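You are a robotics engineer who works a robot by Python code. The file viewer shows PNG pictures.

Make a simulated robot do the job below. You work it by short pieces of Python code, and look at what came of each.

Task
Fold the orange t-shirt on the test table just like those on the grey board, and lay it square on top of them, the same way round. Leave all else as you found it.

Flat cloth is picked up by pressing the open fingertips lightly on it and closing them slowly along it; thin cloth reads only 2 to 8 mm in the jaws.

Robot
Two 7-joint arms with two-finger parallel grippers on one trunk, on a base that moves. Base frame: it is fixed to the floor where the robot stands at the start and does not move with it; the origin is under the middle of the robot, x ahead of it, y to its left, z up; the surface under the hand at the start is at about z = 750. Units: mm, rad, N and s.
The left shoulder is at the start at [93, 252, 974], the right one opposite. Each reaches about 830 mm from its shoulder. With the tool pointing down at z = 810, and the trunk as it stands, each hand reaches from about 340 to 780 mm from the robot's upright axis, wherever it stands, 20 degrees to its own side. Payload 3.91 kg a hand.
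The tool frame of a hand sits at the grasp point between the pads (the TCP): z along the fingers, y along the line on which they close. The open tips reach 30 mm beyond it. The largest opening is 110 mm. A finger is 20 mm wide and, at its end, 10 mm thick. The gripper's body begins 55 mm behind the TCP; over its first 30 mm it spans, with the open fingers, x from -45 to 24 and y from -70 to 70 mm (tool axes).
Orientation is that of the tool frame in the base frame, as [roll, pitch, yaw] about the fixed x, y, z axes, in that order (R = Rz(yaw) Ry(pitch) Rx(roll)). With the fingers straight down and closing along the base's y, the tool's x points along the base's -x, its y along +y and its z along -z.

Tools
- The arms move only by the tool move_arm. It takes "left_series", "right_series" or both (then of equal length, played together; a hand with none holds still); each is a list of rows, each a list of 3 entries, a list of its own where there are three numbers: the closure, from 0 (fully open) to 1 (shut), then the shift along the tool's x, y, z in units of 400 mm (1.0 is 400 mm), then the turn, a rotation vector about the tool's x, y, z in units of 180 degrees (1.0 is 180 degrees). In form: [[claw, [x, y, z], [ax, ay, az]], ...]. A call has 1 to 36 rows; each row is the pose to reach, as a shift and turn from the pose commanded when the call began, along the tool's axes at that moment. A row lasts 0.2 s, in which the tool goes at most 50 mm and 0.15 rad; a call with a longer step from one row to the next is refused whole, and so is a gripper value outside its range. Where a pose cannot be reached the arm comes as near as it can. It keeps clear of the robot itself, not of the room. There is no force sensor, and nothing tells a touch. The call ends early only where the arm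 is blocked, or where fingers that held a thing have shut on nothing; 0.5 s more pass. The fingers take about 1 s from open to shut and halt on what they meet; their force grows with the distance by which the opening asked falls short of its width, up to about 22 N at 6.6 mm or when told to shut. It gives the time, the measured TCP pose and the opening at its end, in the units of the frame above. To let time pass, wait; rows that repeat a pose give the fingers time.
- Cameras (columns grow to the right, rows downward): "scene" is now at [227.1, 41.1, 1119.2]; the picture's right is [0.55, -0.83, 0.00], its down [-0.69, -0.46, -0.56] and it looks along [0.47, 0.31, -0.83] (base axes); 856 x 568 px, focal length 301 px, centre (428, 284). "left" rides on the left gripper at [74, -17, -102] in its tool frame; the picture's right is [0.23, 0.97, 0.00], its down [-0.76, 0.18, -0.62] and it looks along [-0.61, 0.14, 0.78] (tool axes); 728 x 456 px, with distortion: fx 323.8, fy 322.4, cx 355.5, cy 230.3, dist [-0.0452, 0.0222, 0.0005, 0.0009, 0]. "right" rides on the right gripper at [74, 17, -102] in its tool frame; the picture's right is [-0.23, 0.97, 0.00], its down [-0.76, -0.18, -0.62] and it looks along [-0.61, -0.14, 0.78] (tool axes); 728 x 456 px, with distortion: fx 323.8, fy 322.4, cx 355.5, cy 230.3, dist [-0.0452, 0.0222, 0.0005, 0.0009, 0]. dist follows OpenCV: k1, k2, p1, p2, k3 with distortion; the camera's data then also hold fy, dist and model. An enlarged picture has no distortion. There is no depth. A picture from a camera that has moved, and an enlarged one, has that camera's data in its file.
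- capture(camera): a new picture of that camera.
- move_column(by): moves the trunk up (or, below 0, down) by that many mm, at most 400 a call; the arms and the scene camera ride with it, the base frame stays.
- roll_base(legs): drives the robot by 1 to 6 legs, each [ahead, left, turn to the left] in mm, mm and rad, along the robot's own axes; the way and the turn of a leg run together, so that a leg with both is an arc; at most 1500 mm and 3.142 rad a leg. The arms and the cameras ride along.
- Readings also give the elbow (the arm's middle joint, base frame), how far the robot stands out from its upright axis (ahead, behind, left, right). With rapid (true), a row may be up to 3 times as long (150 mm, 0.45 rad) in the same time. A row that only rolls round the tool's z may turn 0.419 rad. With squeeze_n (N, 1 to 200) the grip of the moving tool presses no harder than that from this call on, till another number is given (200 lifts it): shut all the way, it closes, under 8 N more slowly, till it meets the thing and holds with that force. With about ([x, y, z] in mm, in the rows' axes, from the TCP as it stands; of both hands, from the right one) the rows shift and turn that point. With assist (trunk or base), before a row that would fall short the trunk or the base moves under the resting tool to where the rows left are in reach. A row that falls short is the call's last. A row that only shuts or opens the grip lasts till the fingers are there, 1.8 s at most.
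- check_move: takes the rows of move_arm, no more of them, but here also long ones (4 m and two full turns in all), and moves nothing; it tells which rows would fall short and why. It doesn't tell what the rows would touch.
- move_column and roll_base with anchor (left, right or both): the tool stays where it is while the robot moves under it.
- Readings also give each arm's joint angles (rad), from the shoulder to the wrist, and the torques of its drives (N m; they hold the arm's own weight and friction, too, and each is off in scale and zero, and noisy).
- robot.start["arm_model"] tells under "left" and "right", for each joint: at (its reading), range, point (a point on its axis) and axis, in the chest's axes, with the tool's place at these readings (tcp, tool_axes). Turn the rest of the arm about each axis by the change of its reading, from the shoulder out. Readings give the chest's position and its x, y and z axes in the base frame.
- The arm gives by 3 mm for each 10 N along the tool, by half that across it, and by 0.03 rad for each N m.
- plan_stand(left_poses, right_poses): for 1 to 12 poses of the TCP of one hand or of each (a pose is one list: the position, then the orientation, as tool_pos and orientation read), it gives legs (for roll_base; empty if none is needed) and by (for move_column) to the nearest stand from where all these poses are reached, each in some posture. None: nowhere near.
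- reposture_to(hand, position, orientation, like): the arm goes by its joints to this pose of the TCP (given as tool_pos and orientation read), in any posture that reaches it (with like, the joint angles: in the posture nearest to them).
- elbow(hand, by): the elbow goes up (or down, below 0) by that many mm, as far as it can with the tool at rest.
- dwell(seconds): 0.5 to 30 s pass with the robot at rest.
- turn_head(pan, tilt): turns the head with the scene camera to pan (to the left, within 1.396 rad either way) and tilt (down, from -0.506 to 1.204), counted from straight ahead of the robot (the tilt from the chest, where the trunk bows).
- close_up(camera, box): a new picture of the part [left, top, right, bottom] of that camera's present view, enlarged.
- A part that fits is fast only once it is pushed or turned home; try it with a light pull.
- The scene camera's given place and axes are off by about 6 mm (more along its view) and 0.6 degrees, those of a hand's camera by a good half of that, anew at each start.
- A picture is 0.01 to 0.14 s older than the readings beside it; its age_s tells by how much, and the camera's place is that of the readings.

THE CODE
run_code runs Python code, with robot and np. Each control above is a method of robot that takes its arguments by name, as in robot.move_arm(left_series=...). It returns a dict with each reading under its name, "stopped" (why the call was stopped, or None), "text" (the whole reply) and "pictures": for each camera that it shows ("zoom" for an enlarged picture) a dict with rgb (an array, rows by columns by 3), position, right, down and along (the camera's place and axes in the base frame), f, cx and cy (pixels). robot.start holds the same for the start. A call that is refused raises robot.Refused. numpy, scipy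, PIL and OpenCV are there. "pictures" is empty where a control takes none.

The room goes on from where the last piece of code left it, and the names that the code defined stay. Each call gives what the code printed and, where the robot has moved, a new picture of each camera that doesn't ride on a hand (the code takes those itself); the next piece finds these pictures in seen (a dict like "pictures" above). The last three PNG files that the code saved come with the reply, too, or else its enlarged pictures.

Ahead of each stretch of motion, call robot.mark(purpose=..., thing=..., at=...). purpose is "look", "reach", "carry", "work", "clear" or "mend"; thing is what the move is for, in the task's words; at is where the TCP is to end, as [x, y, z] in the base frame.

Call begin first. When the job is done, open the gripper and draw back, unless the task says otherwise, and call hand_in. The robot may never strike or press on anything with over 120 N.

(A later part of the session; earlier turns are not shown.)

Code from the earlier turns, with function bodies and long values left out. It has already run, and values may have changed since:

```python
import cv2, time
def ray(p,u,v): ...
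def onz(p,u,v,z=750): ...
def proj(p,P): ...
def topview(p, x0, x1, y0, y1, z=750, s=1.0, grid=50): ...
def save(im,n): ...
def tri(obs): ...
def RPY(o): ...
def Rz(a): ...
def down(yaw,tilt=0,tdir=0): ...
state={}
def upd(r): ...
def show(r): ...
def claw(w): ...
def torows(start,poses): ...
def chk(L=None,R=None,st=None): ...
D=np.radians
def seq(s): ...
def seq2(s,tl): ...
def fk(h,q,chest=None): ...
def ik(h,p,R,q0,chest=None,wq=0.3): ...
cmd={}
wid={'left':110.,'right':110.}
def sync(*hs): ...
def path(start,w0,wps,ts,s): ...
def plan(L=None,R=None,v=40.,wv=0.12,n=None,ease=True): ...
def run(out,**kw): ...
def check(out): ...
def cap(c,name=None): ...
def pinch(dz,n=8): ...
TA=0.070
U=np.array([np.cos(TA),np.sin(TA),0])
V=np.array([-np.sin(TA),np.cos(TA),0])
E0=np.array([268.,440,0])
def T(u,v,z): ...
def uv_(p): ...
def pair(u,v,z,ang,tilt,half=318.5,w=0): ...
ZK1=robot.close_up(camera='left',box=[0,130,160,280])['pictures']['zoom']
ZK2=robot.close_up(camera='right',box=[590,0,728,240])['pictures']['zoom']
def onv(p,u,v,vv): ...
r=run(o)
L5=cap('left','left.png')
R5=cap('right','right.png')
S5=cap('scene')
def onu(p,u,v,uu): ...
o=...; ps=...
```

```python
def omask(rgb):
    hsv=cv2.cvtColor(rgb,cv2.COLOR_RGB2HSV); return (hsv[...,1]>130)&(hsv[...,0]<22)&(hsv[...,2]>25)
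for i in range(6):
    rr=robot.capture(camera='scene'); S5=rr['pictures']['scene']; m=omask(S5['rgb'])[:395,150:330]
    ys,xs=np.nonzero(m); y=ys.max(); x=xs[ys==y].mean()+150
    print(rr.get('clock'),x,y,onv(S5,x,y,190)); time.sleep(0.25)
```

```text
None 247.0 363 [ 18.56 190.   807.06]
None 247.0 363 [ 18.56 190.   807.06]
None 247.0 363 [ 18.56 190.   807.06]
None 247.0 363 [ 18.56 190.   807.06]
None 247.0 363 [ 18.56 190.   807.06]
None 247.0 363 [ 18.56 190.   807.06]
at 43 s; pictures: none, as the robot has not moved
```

```python
def roll(legs,**kw):
    b0=state['base'].copy(); s0={h:state[h] for h in ('left','right')}
    r=upd(robot.roll_base(legs=legs,**kw))
    if r['stopped']: print('STOPPED',r['text'])
    sync(); return r
robot.mark(purpose='work',thing='orange t-shirt: lay it face down with one side folded in',at=pair(-20,-20,1090,TA,45)[0][0].tolist())
r=roll([[-42,0,0]]); show(r)
print(uv_(cmd['left'][0]),uv_(cmd['right'][0]),uv_(np.r_[state['base'][:2],0]))
S5=cap('scene'); m=omask(S5['rgb'])[:460,150:330]; ys,xs=np.nonzero(m); y=ys.max(); x=xs[ys==y].mean()+150; print(x,y,onv(S5,x,y,190))
for t in (55,65):
    ps=[pair(-110,-20,1210,TA,75),pair(-10,-20,1095,TA,t-10)]
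    o=plan(L=[p[0] for p in ps],R=[p[1] for p in ps],v=25); check(o)
```

```text
t 44.0 stopped None base [-159.8, 395.2, 0.068]
left [147.8, 733.9, 1325.9] [1.66, 0.009, 1.639] w 4.6 
   q [2.955, 1.004, -0.698, 2.072, 1.33, -1.923, -0.707] tau [5.56, -5.35, 1.76, -5.42, -0.94, 0.63, -0.06] elb [25.1, 927.0, 1122.0]
right [190.4, 95.6, 1322.7] [-1.658, -0.003, -1.503] w 4.1 
   q [2.967, 1.009, -0.714, 2.091, 1.337, -1.918, -0.696] tau [5.92, -8.33, 1.38, -5.24, -1.58, 0.57, -0.03] elb [95.0, -117.0, 1122.9]
[ -99.35  301.59 1325.9 ] [-101.5  -338.13 1322.7 ] [-429.89  -14.77    0.  ]
243.0 376 [-37.75 190.   804.23]
14 rows: every row is in reach
14 rows: every row is in reach
at 44 s; pictures: scene
```

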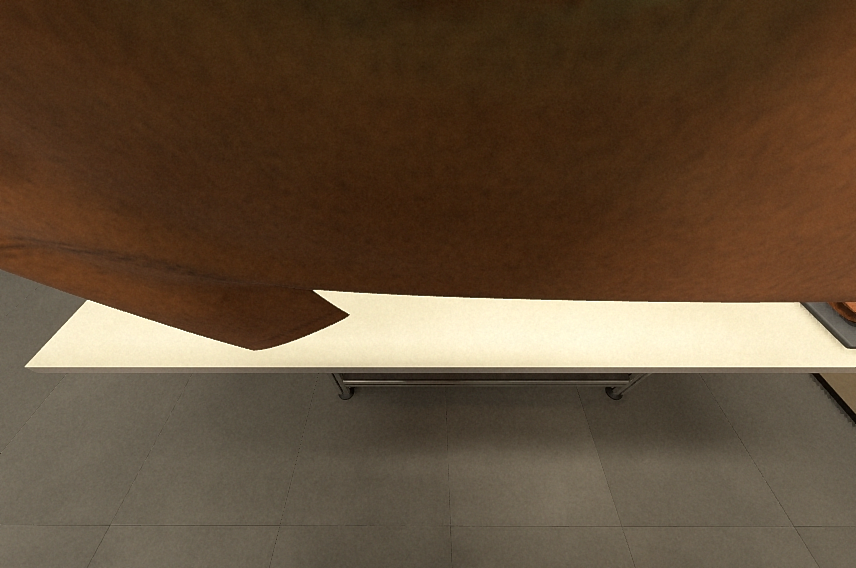

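```python
for i in range(8):
    rr=robot.capture(camera='scene'); S5=rr['pictures']['scene']; m=omask(S5['rgb'])[:460,150:330]
    ys,xs=np.nonzero(m); y=ys.max(); x=xs[ys==y].mean()+150
    print(x,y,onv(S5,x,y,190)); time.sleep(0.2)
```

```text
243.0 373 [-35.39 190.   806.6 ]
244.0 373 [-34.58 190.   804.85]
243.5 373 [-34.99 190.   805.73]
243.5 373 [-34.99 190.   805.73]
244.0 373 [-34.58 190.   804.85]
243.0 373 [-35.39 190.   806.6 ]
243.0 373 [-35.39 190.   806.6 ]
243.0 373 [-35.39 190.   806.6 ]
at 46 s; pictures: none, as the robot has not moved
```

```python
ps=[pair(-105,-19,1215,TA,75),pair(-10,-19,1095,TA,48)]
o=plan(L=[p[0] for p in ps],R=[p[1] for p in ps],v=22)
r=run(o); show(r)
L5=cap('left','left.png'); R5=cap('right','right.png')
```

```text
left err [-0.18 -0.27  0.5 ] 0.005
right err [-0.93  0.57  0.1 ] 0.006
t 49.8 stopped None base [-160.1, 395.2, 0.068]
left [236.9, 737.8, 1097.5] [2.308, 0.002, 1.64] w 4.6 
   q [2.487, 1.197, -0.815, 2.29, 1.566, -1.866, -0.552] tau [8.98, -2.5, 4.88, -4.79, -0.64, 0.25, -0.08] elb [25.0, 958.0, 1031.9]
right [280.7, 103.2, 1093.1] [-2.299, -0.003, -1.501] w 4.1 
   q [2.503, 1.206, -0.848, 2.309, 1.557, -1.843, -0.545] tau [9.73, -3.95, 4.52, -4.12, -1.13, 0.23, -0.04] elb [97.8, -148.0, 1031.9]
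at 50 s; pictures: scene, left.png, right.png
```

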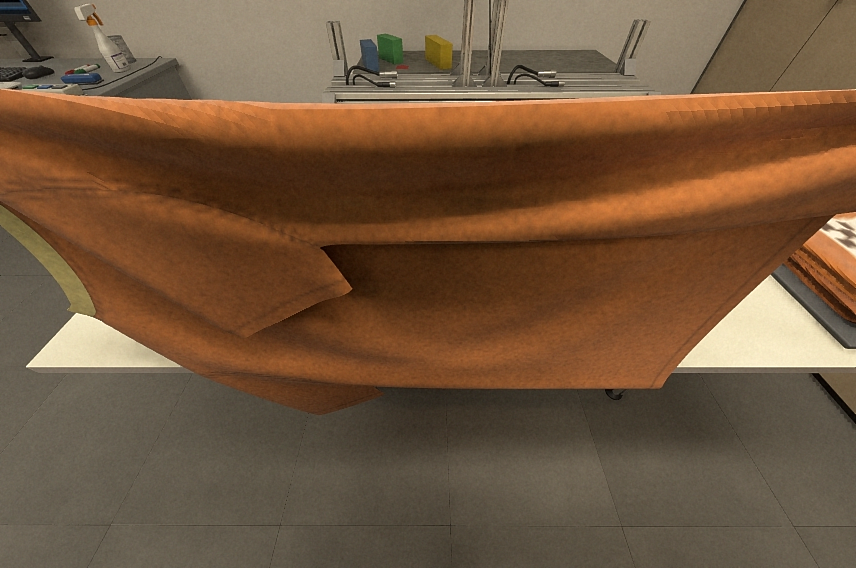

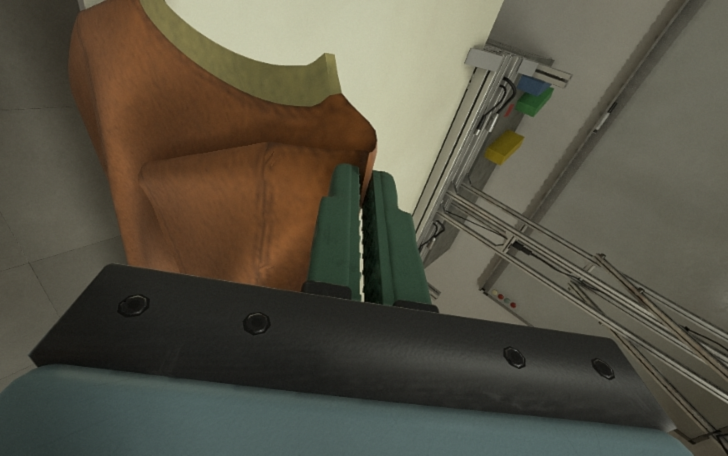

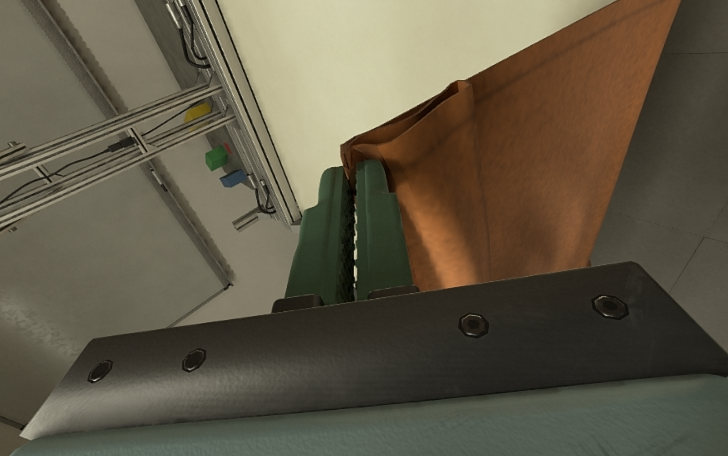

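```python
robot.mark(purpose='work',thing='orange t-shirt: lay it face down with one side folded in',at=pair(520,-19,802,TA,30)[0][0].tolist())
r=roll([[140,0,0]])
print(uv_(cmd['left'][0]),uv_(cmd['right'][0]),uv_(np.r_[state['base'][:2],0]))
ps=[pair(270,-19,960,TA,30,320),pair(430,-19,850,TA,25,320)]
o=plan(L=[p[0] for p in ps],R=[p[1] for p in ps],v=25); check(o)
if not r['stopped']:
    r=run(o); show(r)
L5=cap('left','left.png'); R5=cap('right','right.png')
```

```text
[ 125.92  297.62 1097.  ] [ 124.03 -338.4  1092.6 ] [-297.99  -23.72    0.  ]
18 rows: every row is in reach
left err [-0.09 -0.04  0.4 ] 0.003
right err [ 0.04 -0.11  0.6 ] 0.008
t 56.1 stopped None base [-27.1, 395.5, 0.063]
left [675.8, 770.3, 852.4] [2.704, 0.002, 1.639] w 4.6 
   q [2.107, 0.689, -1.213, 1.227, 1.183, -1.424, -1.077] tau [20.54, 0.83, 7.91, 0.49, -0.44, 0.45, -0.04] elb [311.0, 864.0, 957.0]
right [720.7, 131.8, 848.6] [-2.698, 0.002, -1.501] w 3.8 
   q [2.093, 0.668, -1.199, 1.22, 1.164, -1.421, -1.077] tau [22.6, 1.49, 6.91, 2.24, -0.73, 0.41, -0.01] elb [372.0, -12.1, 952.9]
at 57 s; pictures: scene, left.png, right.png
```

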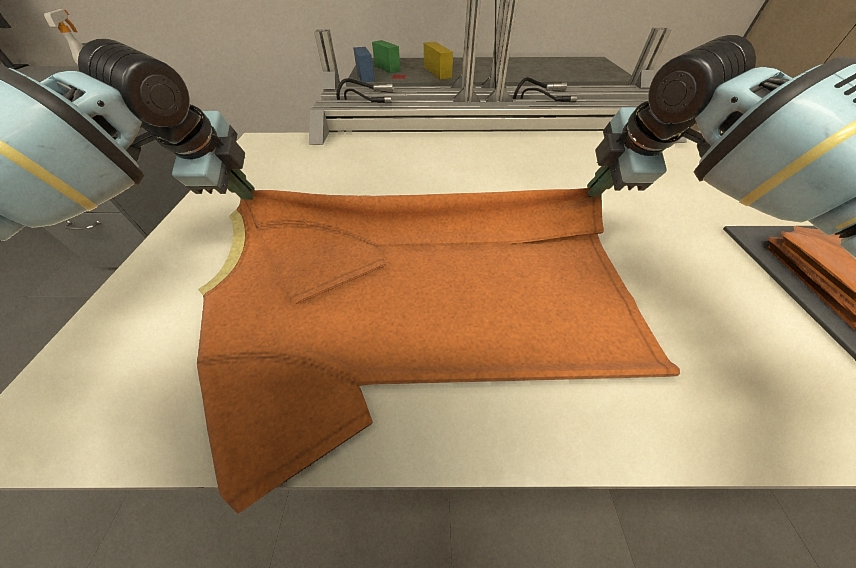

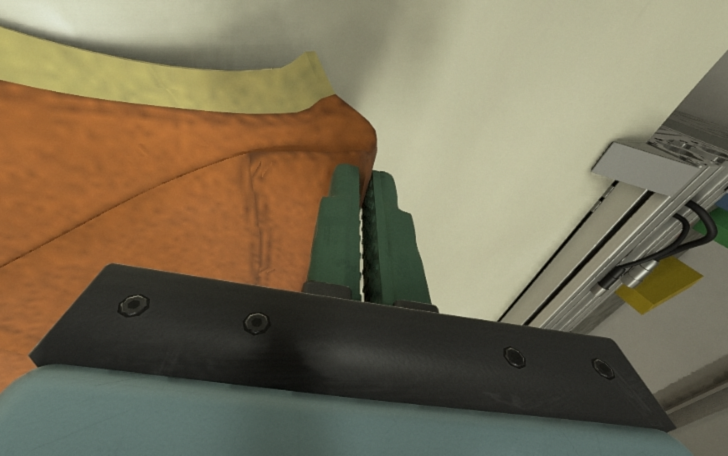

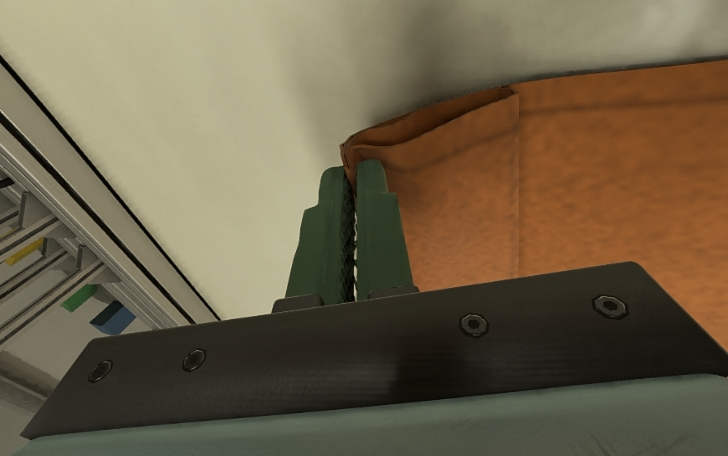

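```python
ps=[pair(490,-19,815,TA,28,319),pair(522,-19,797,TA,31,318.5)]
o=plan(L=[p[0] for p in ps],R=[p[1] for p in ps],v=18); check(o)
r=run(o); show(r)
S6=cap('scene')
def tv(p,u0,u1,v0,v1,z=753,s=1.,grid=50):
    q=dict(p); Rm=Rz(-TA)
    q['position']=Rm.apply(p['position']-E0)
    for k in ('right','down','along'): q[k]=Rm.apply(p[k])
    return topview(q,u0,u1,v0,v1,z=z,s=s,grid=grid)
save(tv(S6,-50,650,-450,450,s=1.3),'top2.png')
```

```text
8 rows: every row is in reach
left err [-0.07 -0.28  1.  ] 0.005
right err [-0.13 -0.34  1.1 ] 0.002
t 58.8 stopped None base [-27.1, 395.5, 0.063]
left [767.7, 775.0, 800.0] [2.599, -0.005, 1.641] w 4.6 
   q [2.094, 0.38, -1.196, 0.6, 1.122, -1.126, -1.363] tau [22.46, 1.27, 4.56, 2.19, -0.23, 0.55, 0.01] elb [361.8, 775.1, 945.8]
right [812.2, 139.5, 796.1] [-2.6, 0.0, -1.499] w 3.8 
   q [2.1, 0.351, -1.213, 0.56, 1.145, -1.11, -1.382] tau [26.67, -0.08, 3.97, 2.74, -0.33, 0.56, -0.07] elb [409.8, 87.0, 946.9]
at 59 s; pictures: scene, top2.png
```

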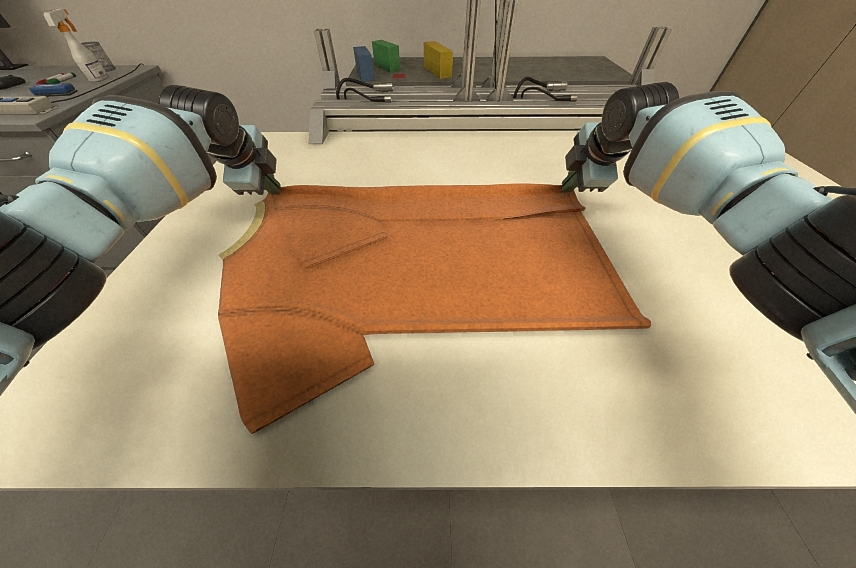

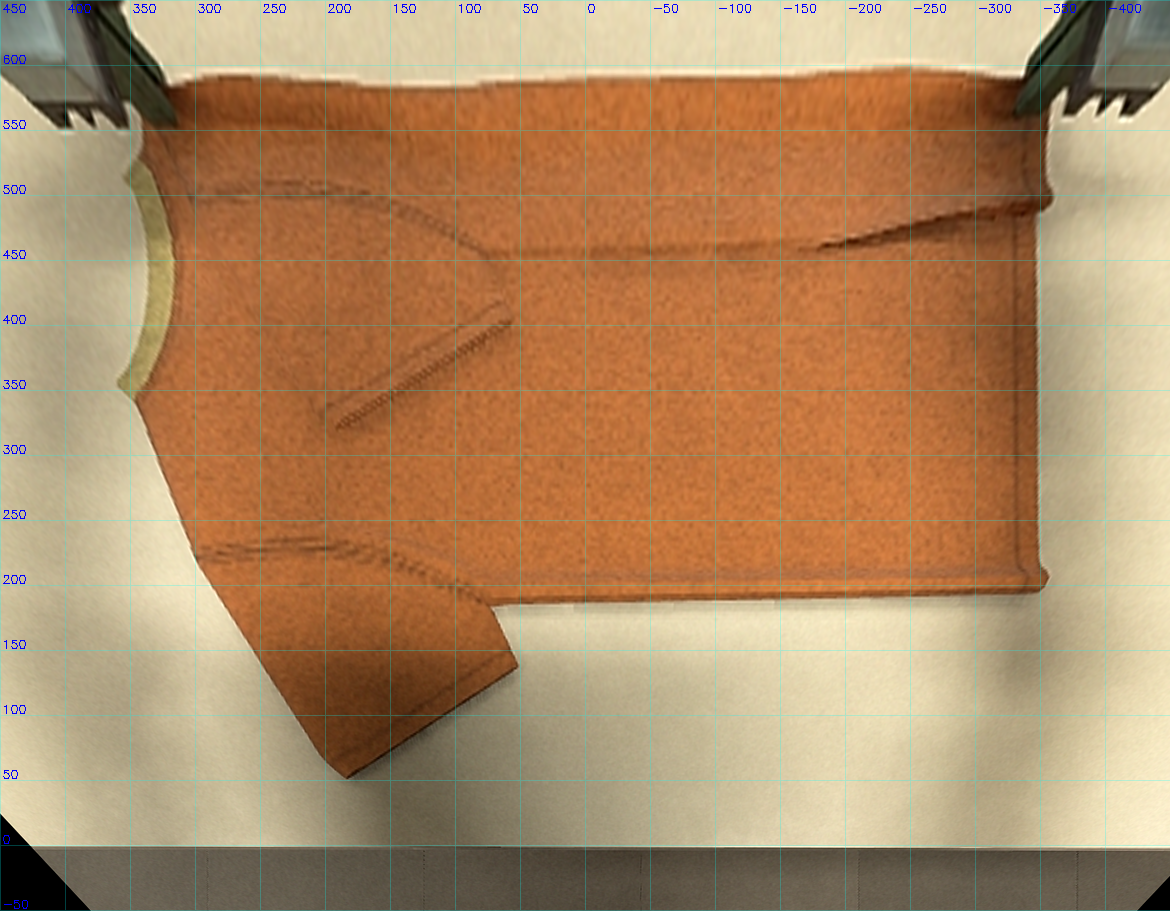

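```python
robot.mark(purpose='clear',thing='orange t-shirt',at=pair(430,-19,900,TA,20)[0][0].tolist())
ps=[pair(525,-19,803,TA,31,318.5,w=26)]
o=plan(L=[p[0] for p in ps],R=[p[1] for p in ps],v=18,n=3,ease=False)
r=run(o)
ps=[pair(515,-19,845,TA,30,325,w=34),pair(400,-19,915,TA,15,335,w=40)]
o=plan(L=[p[0] for p in ps],R=[p[1] for p in ps],v=25); check(o)
r=run(o); show(r)
S6=cap('scene'); L5=cap('left','left.png'); R5=cap('right','right.png')
save(tv(S6,-50,650,-450,450,s=1.3),'top2.png')
```

```text
left err [0.23 0.21 1.1 ] 0.003
right err [-0.12 -0.05  0.9 ] 0.002
10 rows: every row is in reach
left err [ 0.08 -0.2   0.8 ] 0.007
right err [-0.18  0.36  0.3 ] 0.003
t 62.4 stopped None base [-27.1, 395.5, 0.063]
left [645.0, 783.0, 917.8] [2.874, -0.003, 1.644] w 39.4 
   q [2.246, 0.667, -1.194, 1.136, 1.299, -1.696, -1.147] tau [19.41, 0.25, 7.47, 1.09, 0.0, 0.2, 0.01] elb [315.9, 857.9, 995.1]
right [691.6, 115.2, 913.3] [-2.882, -0.002, -1.501] w 39.7 
   q [2.238, 0.644, -1.189, 1.122, 1.293, -1.696, -1.152] tau [22.59, -1.47, 6.56, 1.43, -0.19, 0.2, -0.06] elb [376.9, -5.2, 993.0]
at 62 s; pictures: scene, left.png, right.png, top2.png
```

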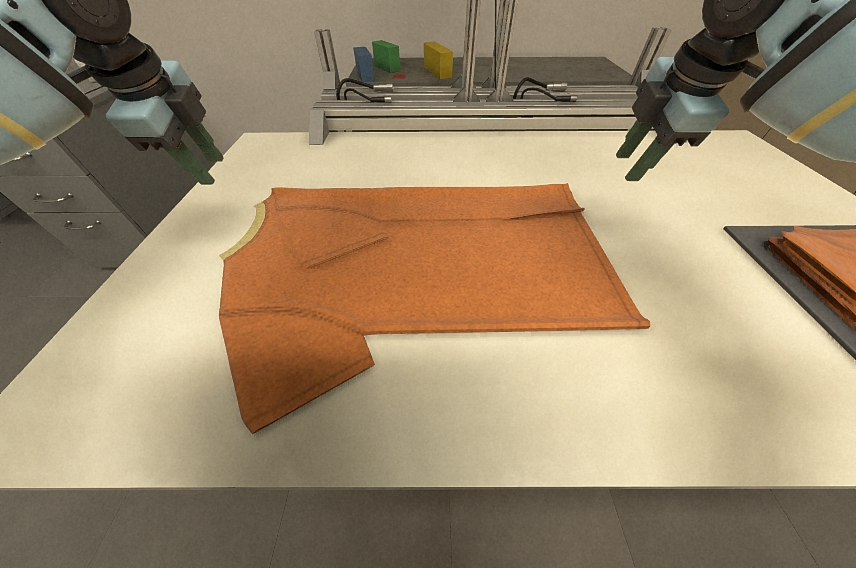

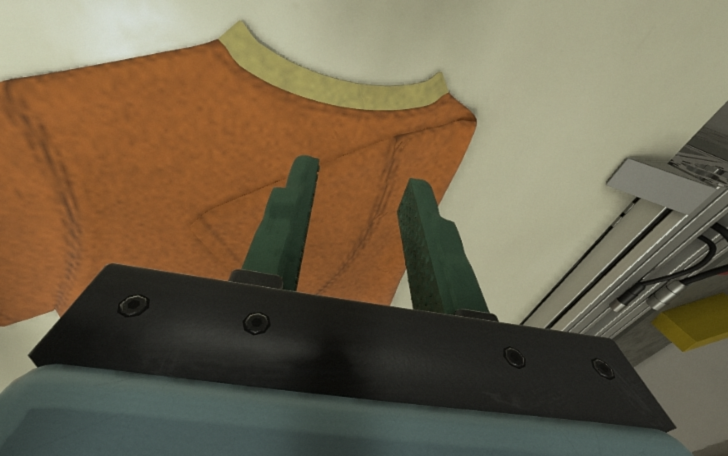

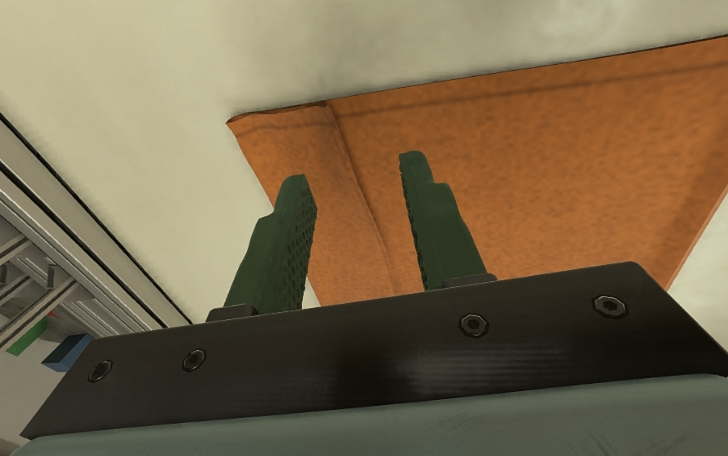

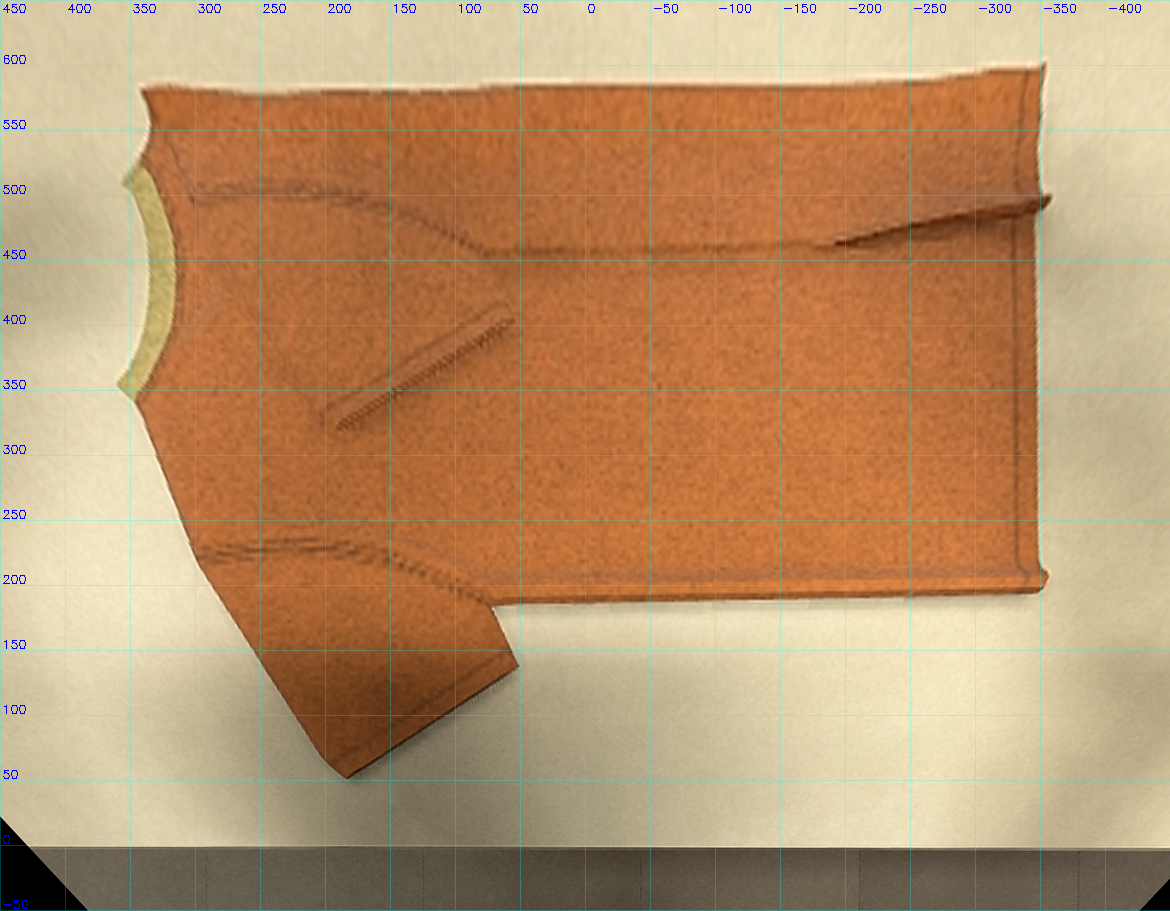

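```python
ZA=robot.close_up(camera='right',box=[210,60,390,180])['pictures']['zoom']
ZB=robot.close_up(camera='scene',box=[490,165,610,245])['pictures']['zoom']
ZD=robot.close_up(camera='scene',box=[580,285,680,350])['pictures']['zoom']
ZE=robot.close_up(camera='scene',box=[200,170,350,280])['pictures']['zoom']
save(ZA['rgb'],'z1.png'); save(np.vstack([ZB['rgb'],ZD['rgb']]),'z2.png'); save(ZE['rgb'],'z3.png')
```

```text
at 62 s; pictures: z1.png, z2.png, z3.png
```

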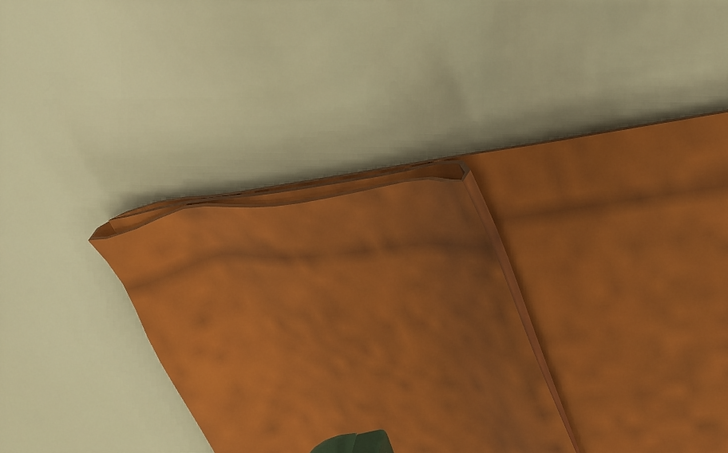

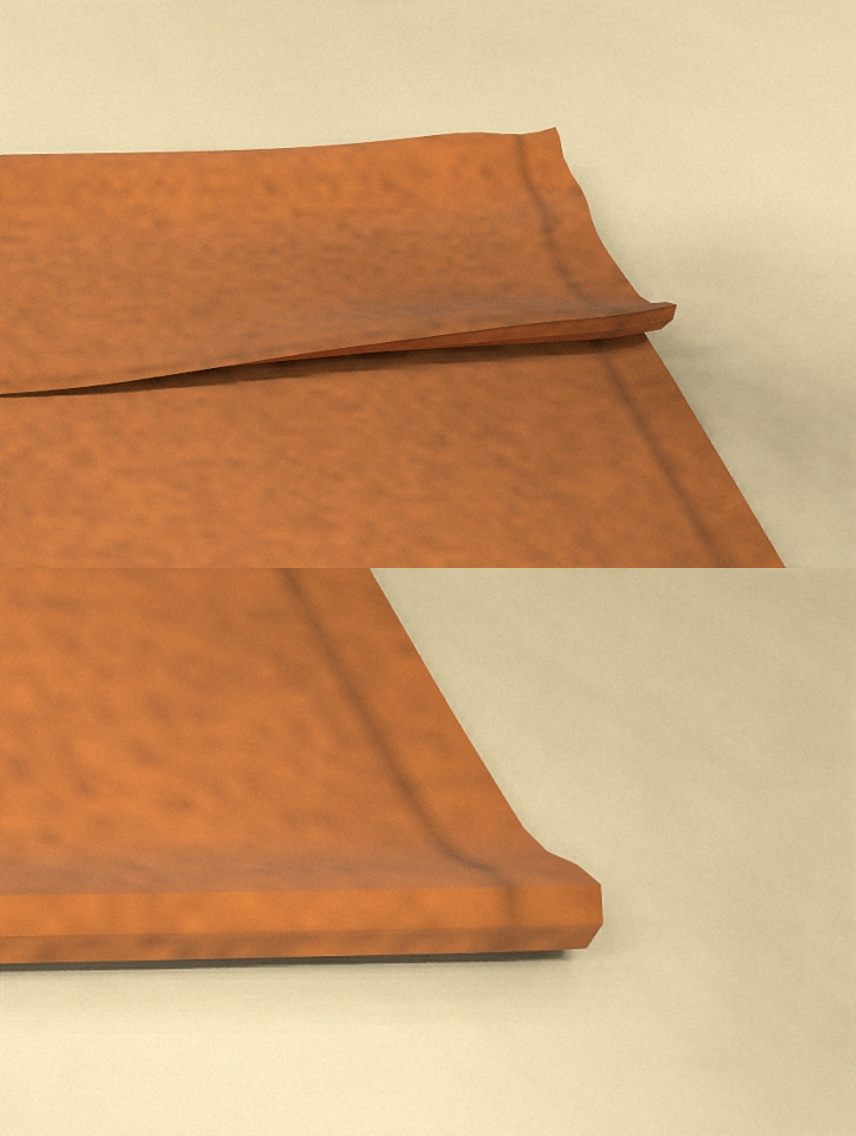

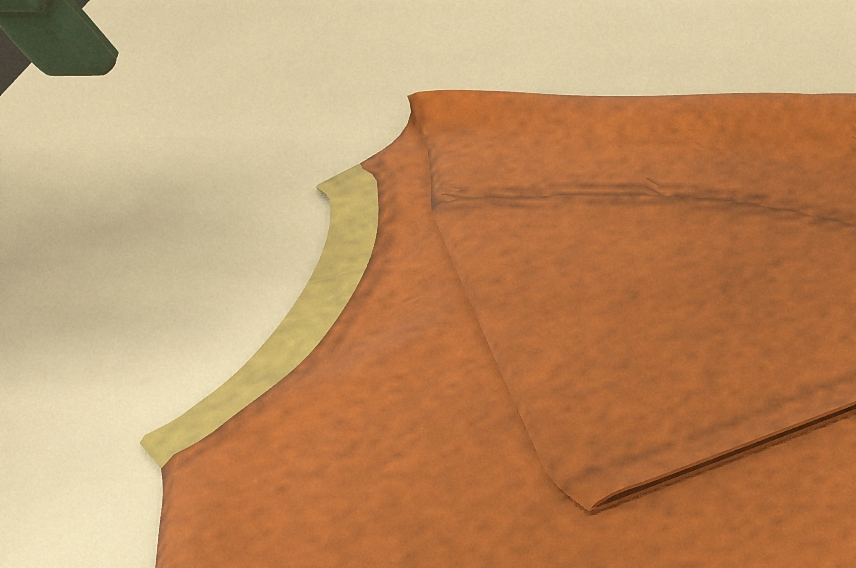

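```python
for n,ob in dict(hemfold=[(ZA,89,239),(ZB,556,128)],flapcorner=[(ZA,463,178),(ZB,676,305)],shfold=[(ZE,410,95),(L5,476,120)],colF=[(ZE,316,187),(L5,441,71)],colN=[(ZE,140,441),(L5,242,20)],shpt=[(S6,219,317),(L5,6,80)]).items():
    X,res=tri(ob); print(n,uv_(X),res)
for n,(p,u,v,z) in dict(hemN=(ZD,586,948-568,754),hemNtop=(ZD,601,884-568,765),cuffT=(S6,253,433,753),cuffB=(S6,374,364,753),arm=(S6,366,335,754)).items(): print(n,uv_(onz(p,u,v,z)))
save(np.hstack([tv(L5,150,620,150,420,z=755,s=2,grid=20),tv(R5,150,620,-420,-150,z=755,s=2,grid=20)]),'top2.png')
```

```text
hemfold [ 575.22 -347.62  760.57] [6.52 6.52]
flapcorner [ 469.11 -349.16  766.51] [7.22 7.22]
shfold [547.32 319.64 774.96] [3.15 3.15]
colF [505.74 349.65 758.53] [4.57 4.57]
colN [354.34 354.57 754.81] [4.12 4.12]
shpt [217.74 293.79 753.75] [3.37 3.37]
hemN [ 192.37 -347.34  754.  ]
hemNtop [ 198.14 -346.65  765.  ]
cuffT [ 51.6  182.74 753.  ]
cuffB [137.99  51.59 753.  ]
arm [182.99  68.25 754.  ]
at 62 s; pictures: top2.png
```

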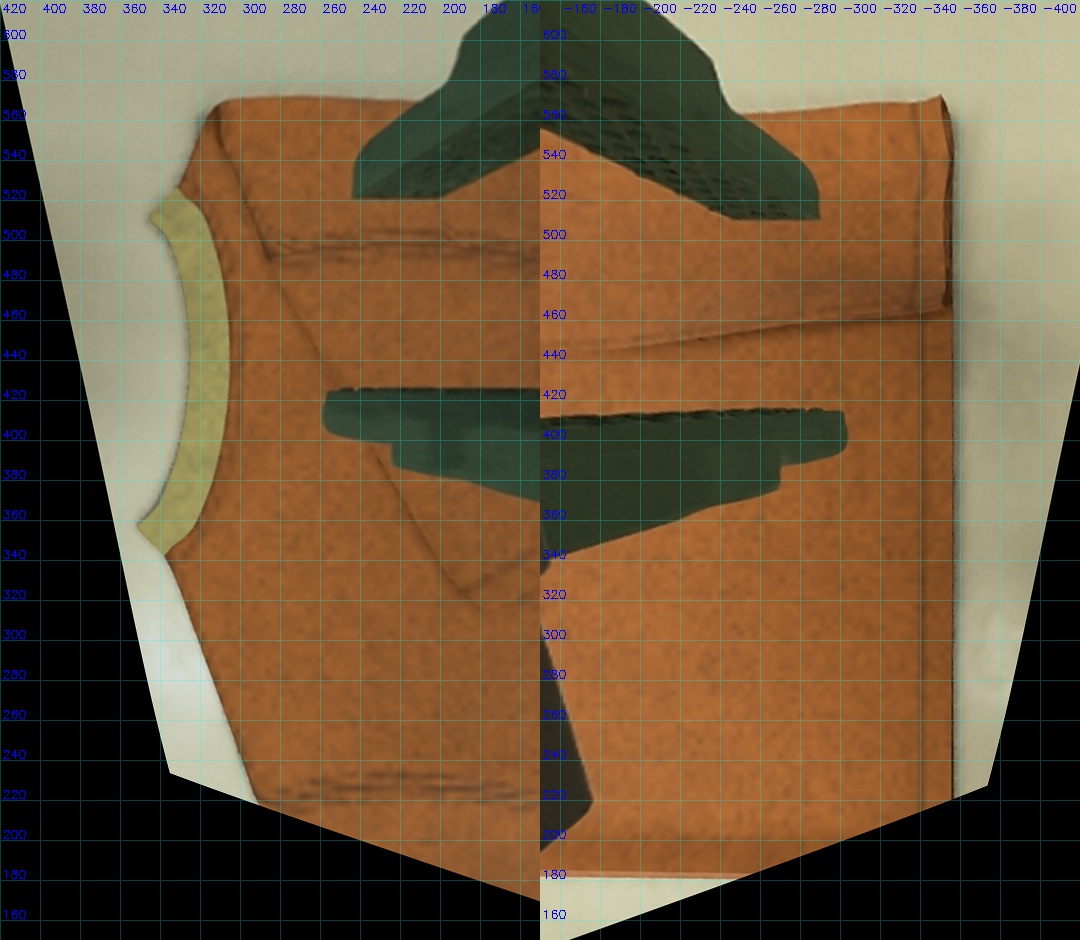

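```python
def HL(u,v,z,tilt=0,w=0,ang=TA): return (T(u,v,z),down(D(90)+ang,D(tilt),ang),w)
def HR(u,v,z,tilt=0,w=0,ang=TA): return (T(u,v,z),down(D(-90)+ang,D(tilt),ang),w)
robot.mark(purpose='reach',thing='orange t-shirt: near sleeve and near hem corner',at=T(82,175,784).tolist())
o=plan(L=[HL(170,215,880,0,40),HL(82,175,825,0,40)],R=[HR(260,-335,875,0,36),HR(196,-327,825,0,36)],v=35); check(o)
r=run(o); show(r)
L5=cap('left','left.png'); R5=cap('right','right.png')
save(np.hstack([tv(L5,0,300,60,300,z=754,s=2.5,grid=20),tv(R5,100,400,-420,-180,z=754,s=2.5,grid=20)]),'top2.png')
```

```text
13 rows: every row is in reach
left err [ 0.44 -0.01  0.1 ] 0.005
right err [-0.29  0.09  0.3 ] 0.006
t 65.5 stopped None base [-27.1, 395.5, 0.063]
left [338.0, 620.3, 825.1] [3.138, -0.003, 1.642] w 39.4 
   q [2.149, 0.906, -1.342, 2.389, 1.665, -1.724, -0.08] tau [11.96, 0.6, 7.13, -1.1, 0.13, 0.07, -0.01] elb [262.0, 915.0, 966.1]
right [486.1, 127.6, 825.3] [-3.136, -0.002, -1.501] w 36.7 
   q [2.082, 1.044, -1.278, 1.969, 1.571, -1.758, -0.661] tau [15.42, 1.92, 7.69, 0.38, -0.01, 0.07, 0.01] elb [292.1, -105.8, 958.0]
at 65 s; pictures: scene, left.png, right.png, top2.png
```

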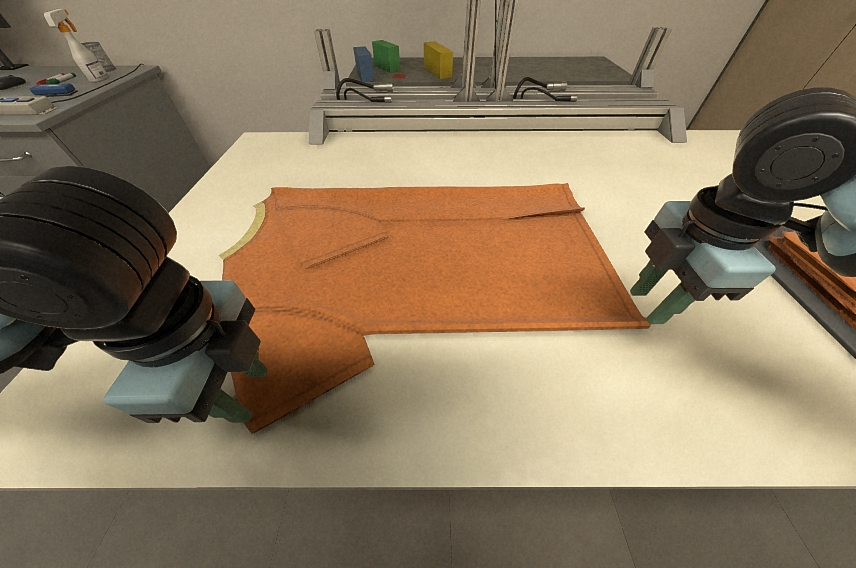

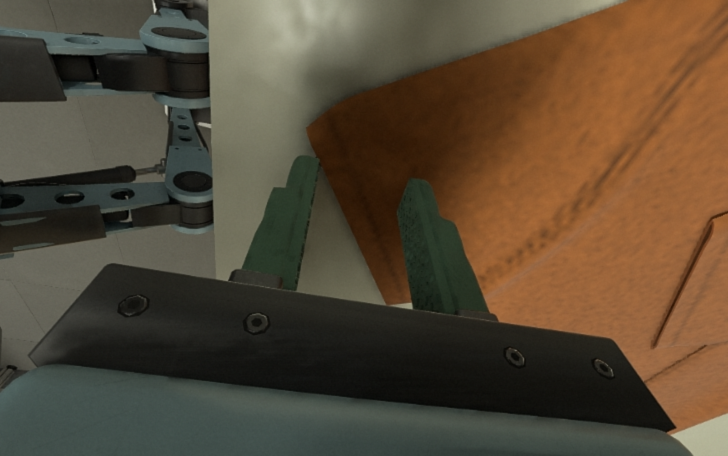

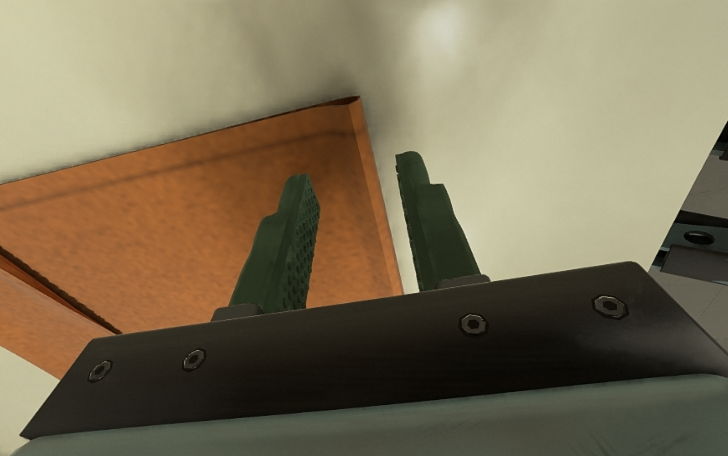

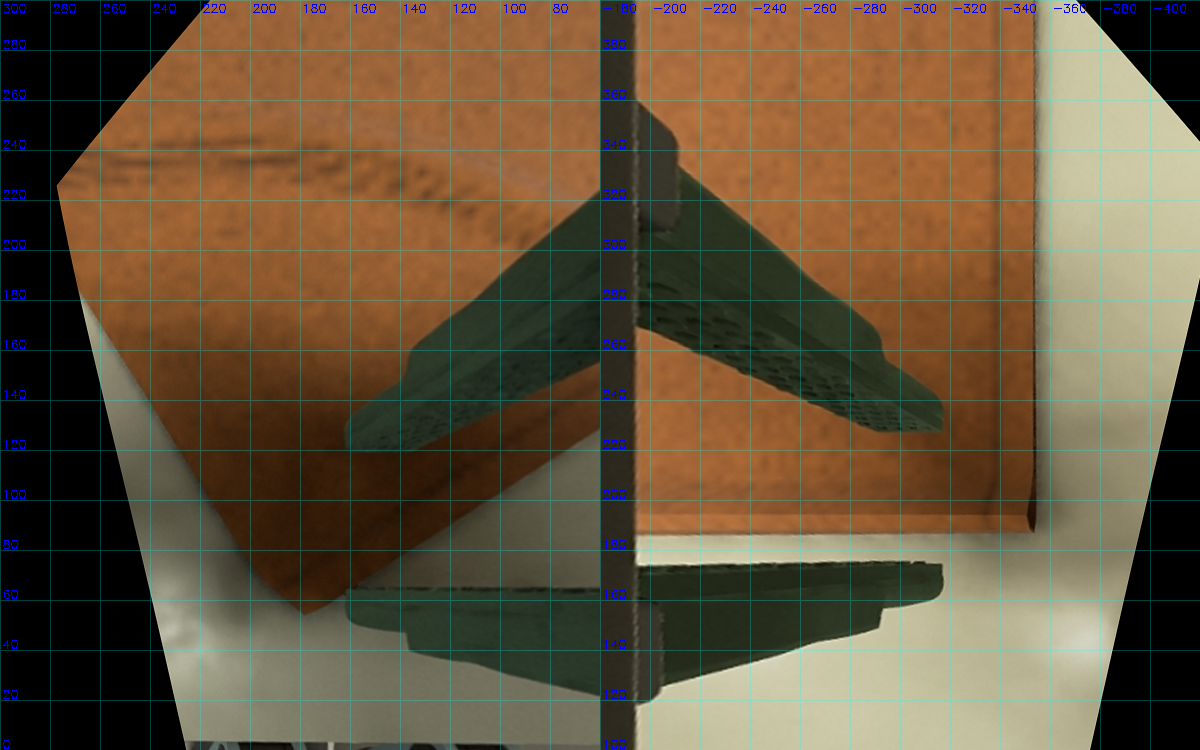

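```python
o=plan(L=[HL(85,178,797,0,40),HL(85,178,781.5,0,40)],R=[HR(200,-333,795,0,36),HR(200,-333,779,0,36)],v=16)
r=run(o); show(r)
def press_dz(h,target=2.2):
    e=state[h][0][2]-cmd[h][0][2]; return float(np.clip(e-target,-3,3))
def pinch2(sh,n=7):
    out={}
    for h,s in sh.items():
        p,R=cmd[h]; d=press_dz(h); print(h,'dz',round(d,1))
        out[h]=[(p+[0,0,d]+np.array(s)*min(1,(i+1)/n),R,wid[h]*max(0,1-(i+1)/n)) for i in range(n+1)]
    return run(out)
print(press_dz('left'),press_dz('right'))
L5=cap('left','left.png'); R5=cap('right','right.png')
```

```text
left err [ 0.16 -0.21  2.7 ] 0.006
right err [0.3 0.2 1.1] 0.008
t 67.0 stopped None base [-27.1, 395.5, 0.063]
left [340.5, 623.3, 784.2] [3.136, -0.001, 1.642] w 39.4 
   q [2.056, 0.923, -1.398, 2.389, 1.531, -1.674, -0.108] tau [10.52, 1.21, 5.36, -0.48, 0.08, 0.07, -0.03] elb [256.0, 918.1, 944.1]
right [491.1, 122.0, 780.1] [-3.134, -0.003, -1.499] w 36.5 
   q [2.018, 1.056, -1.339, 1.955, 1.494, -1.658, -0.695] tau [14.49, 1.38, 7.03, 0.24, -0.23, 0.0, -0.04] elb [287.0, -108.9, 944.9]
0.5000000000000453 -1.0999999999999774
at 67 s; pictures: scene, left.png, right.png
```

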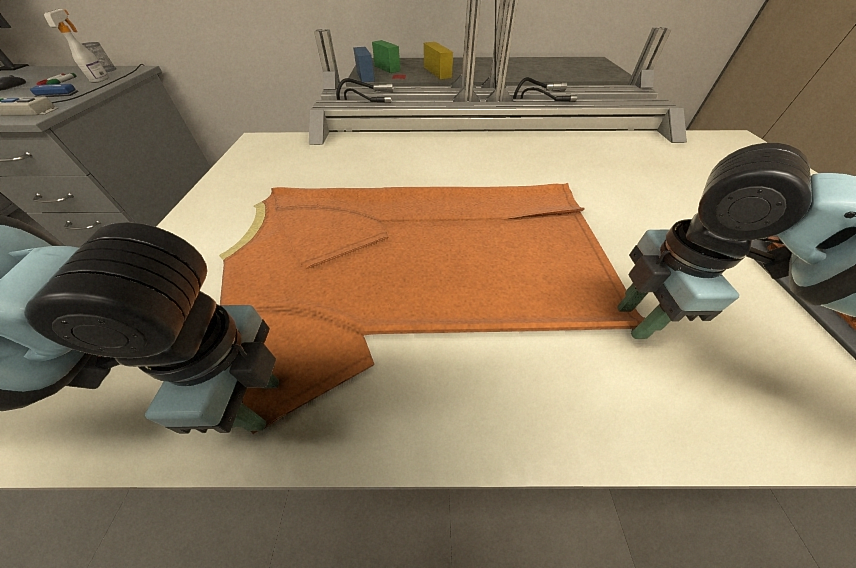

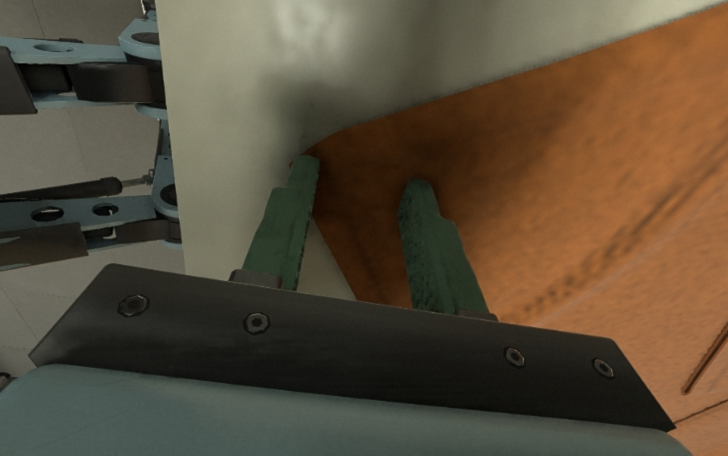

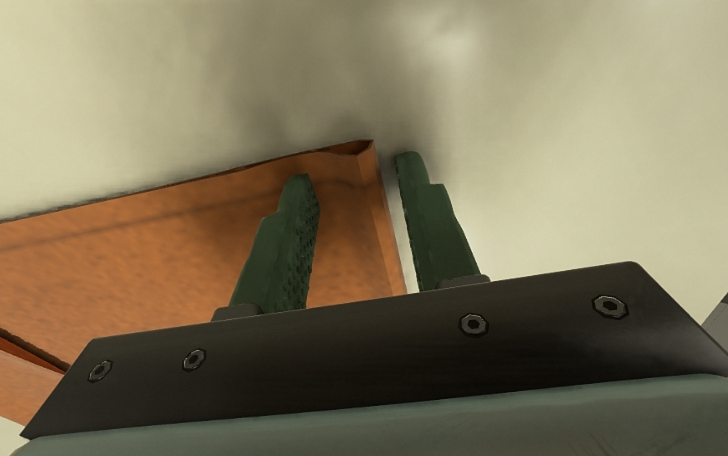

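```python
r=pinch2({'left':U*13,'right':U*11}); show(r)
L5=cap('left','left.png'); R5=cap('right','right.png'); S6=cap('scene')
save(tv(S6,-50,650,-450,450,s=1.3),'top2.png')
```

```text
left dz 0.5
right dz -1.1
left err [-0.31 -0.12  2.5 ] 0.004
right err [ 0.03 -0.47  2.3 ] 0.008
t 68.7 stopped None base [-27.1, 395.5, 0.063]
left [353.0, 624.3, 784.5] [3.138, 0.0, 1.643] w 2.7 
   q [2.054, 0.915, -1.395, 2.346, 1.529, -1.672, -0.143] tau [11.28, 0.71, 5.94, -0.85, -0.22, 0.02, -0.04] elb [257.9, 917.1, 944.0]
right [501.8, 122.1, 780.2] [-3.134, -0.002, -1.499] w 3.5 
   q [2.019, 1.035, -1.335, 1.911, 1.491, -1.66, -0.717] tau [14.33, 1.16, 6.44, 0.67, -0.33, 0.0, -0.04] elb [293.0, -104.0, 944.1]
at 69 s; pictures: scene, left.png, right.png, top2.png
```

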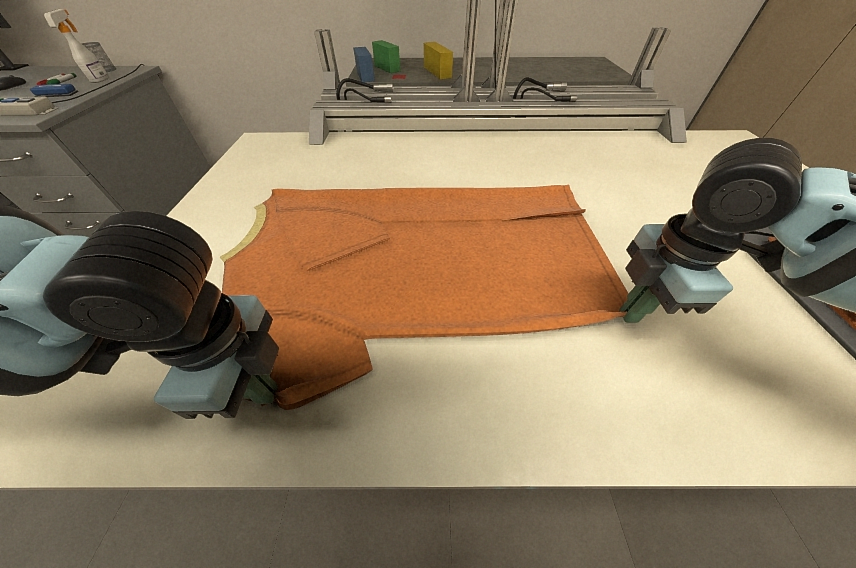

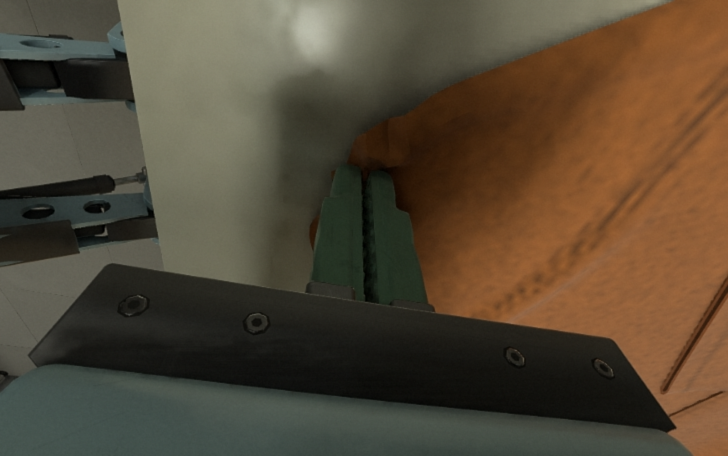

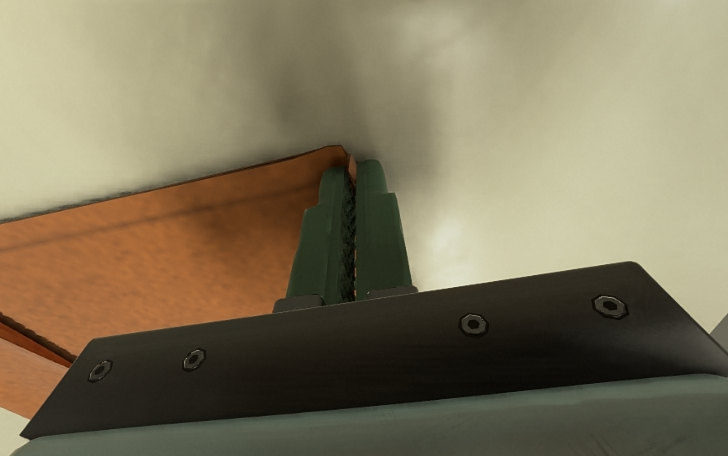

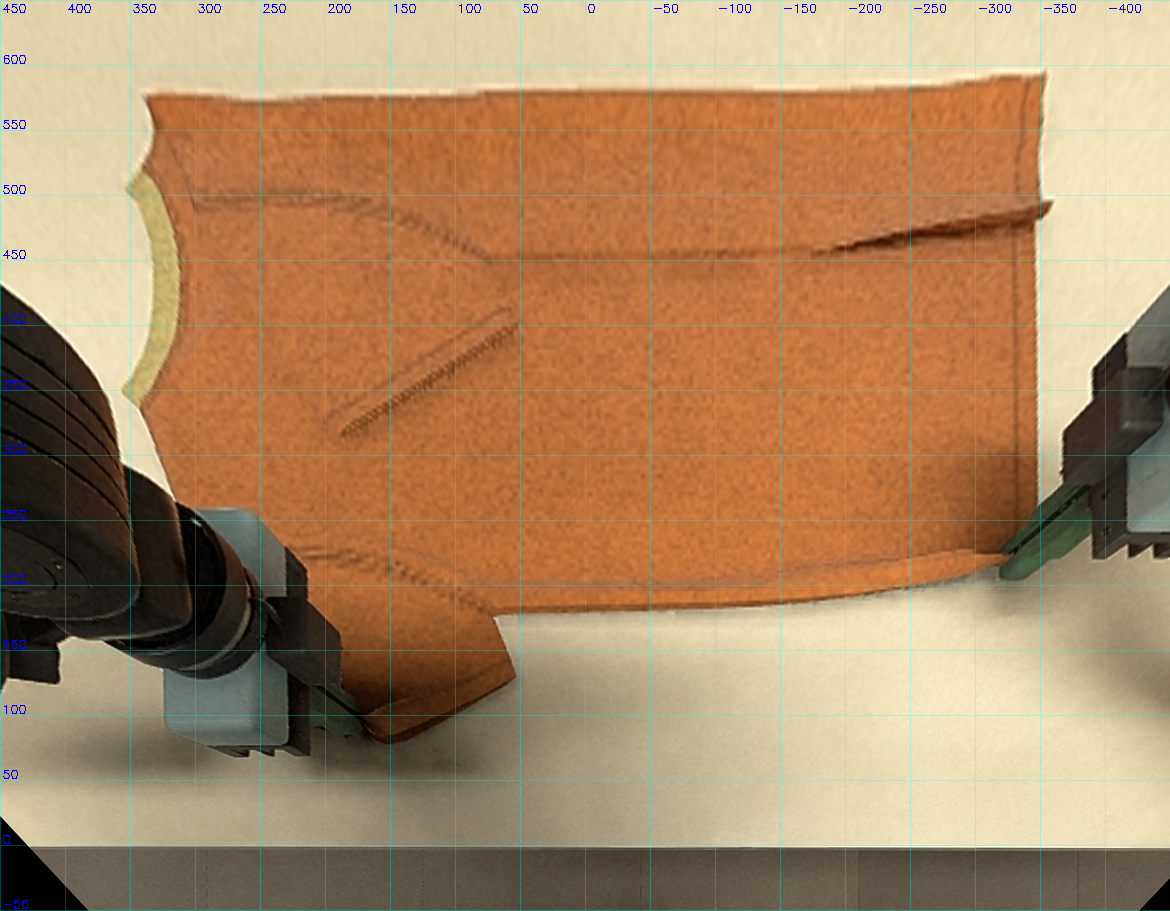

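```python
def tipL(u,v,z,tilt=0,w=0,ang=TA):
    R=down(D(90)+ang,D(tilt),ang); return (T(u,v,z)-R.apply([0,0,30]),R,w)
def tipR(u,v,z,tilt=0,w=0,ang=TA):
    R=down(D(-90)+ang,D(tilt),ang); return (T(u,v,z)-R.apply([0,0,30]),R,w)
uf=281
def arc(r,th,z0,hend):
    t=D(th); k=th/180
    return uf-(r-8*k)*np.cos(t), z0+0.93*r*np.sin(t)+hend*k
Ls=[];Rs=[]
for th in (15,35,60,90,120,145,162):
    u,z=arc(183,th,754,18); Ls.append(tipL(u,178,z,12*max(0,th-90)/90))
    u,z=arc(70,th,750,20); Rs.append(tipR(u,-333,z,0))
robot.mark(purpose='work',thing='orange t-shirt: fold the near side in',at=Ls[-1][0].tolist())
o=plan(L=Ls,R=Rs,v=26); check(o)
r=run(o); show(r)
L5=cap('left','left.png'); R5=cap('right','right.png'); S6=cap('scene')
save(tv(S6,-50,650,-450,450,z=758,s=1.3),'top2.png')
```

```text
21 rows: every row is in reach
left err [-0.26  0.24  0.53] 0.003
right err [-0.08 -0.05  0.28] 0.007
t 73.4 stopped None base [-27.1, 395.5, 0.063]
left [697.4, 648.8, 852.9] [2.976, 0.002, 1.639] w 2.4 
   q [2.32, 0.271, -1.555, 0.733, 1.531, -1.522, -1.107] tau [23.05, 0.41, 5.71, -0.5, -0.03, 0.12, -0.01] elb [373.1, 737.9, 1008.0]
right [631.1, 131.6, 818.4] [-3.137, -0.005, -1.501] w 3.5 
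   q [2.154, 0.709, -1.353, 1.286, 1.466, -1.724, -1.012] tau [22.08, 0.67, 7.33, 1.38, -0.12, 0.05, -0.01] elb [366.9, -23.1, 963.9]
at 74 s; pictures: scene, left.png, right.png, top2.png
```

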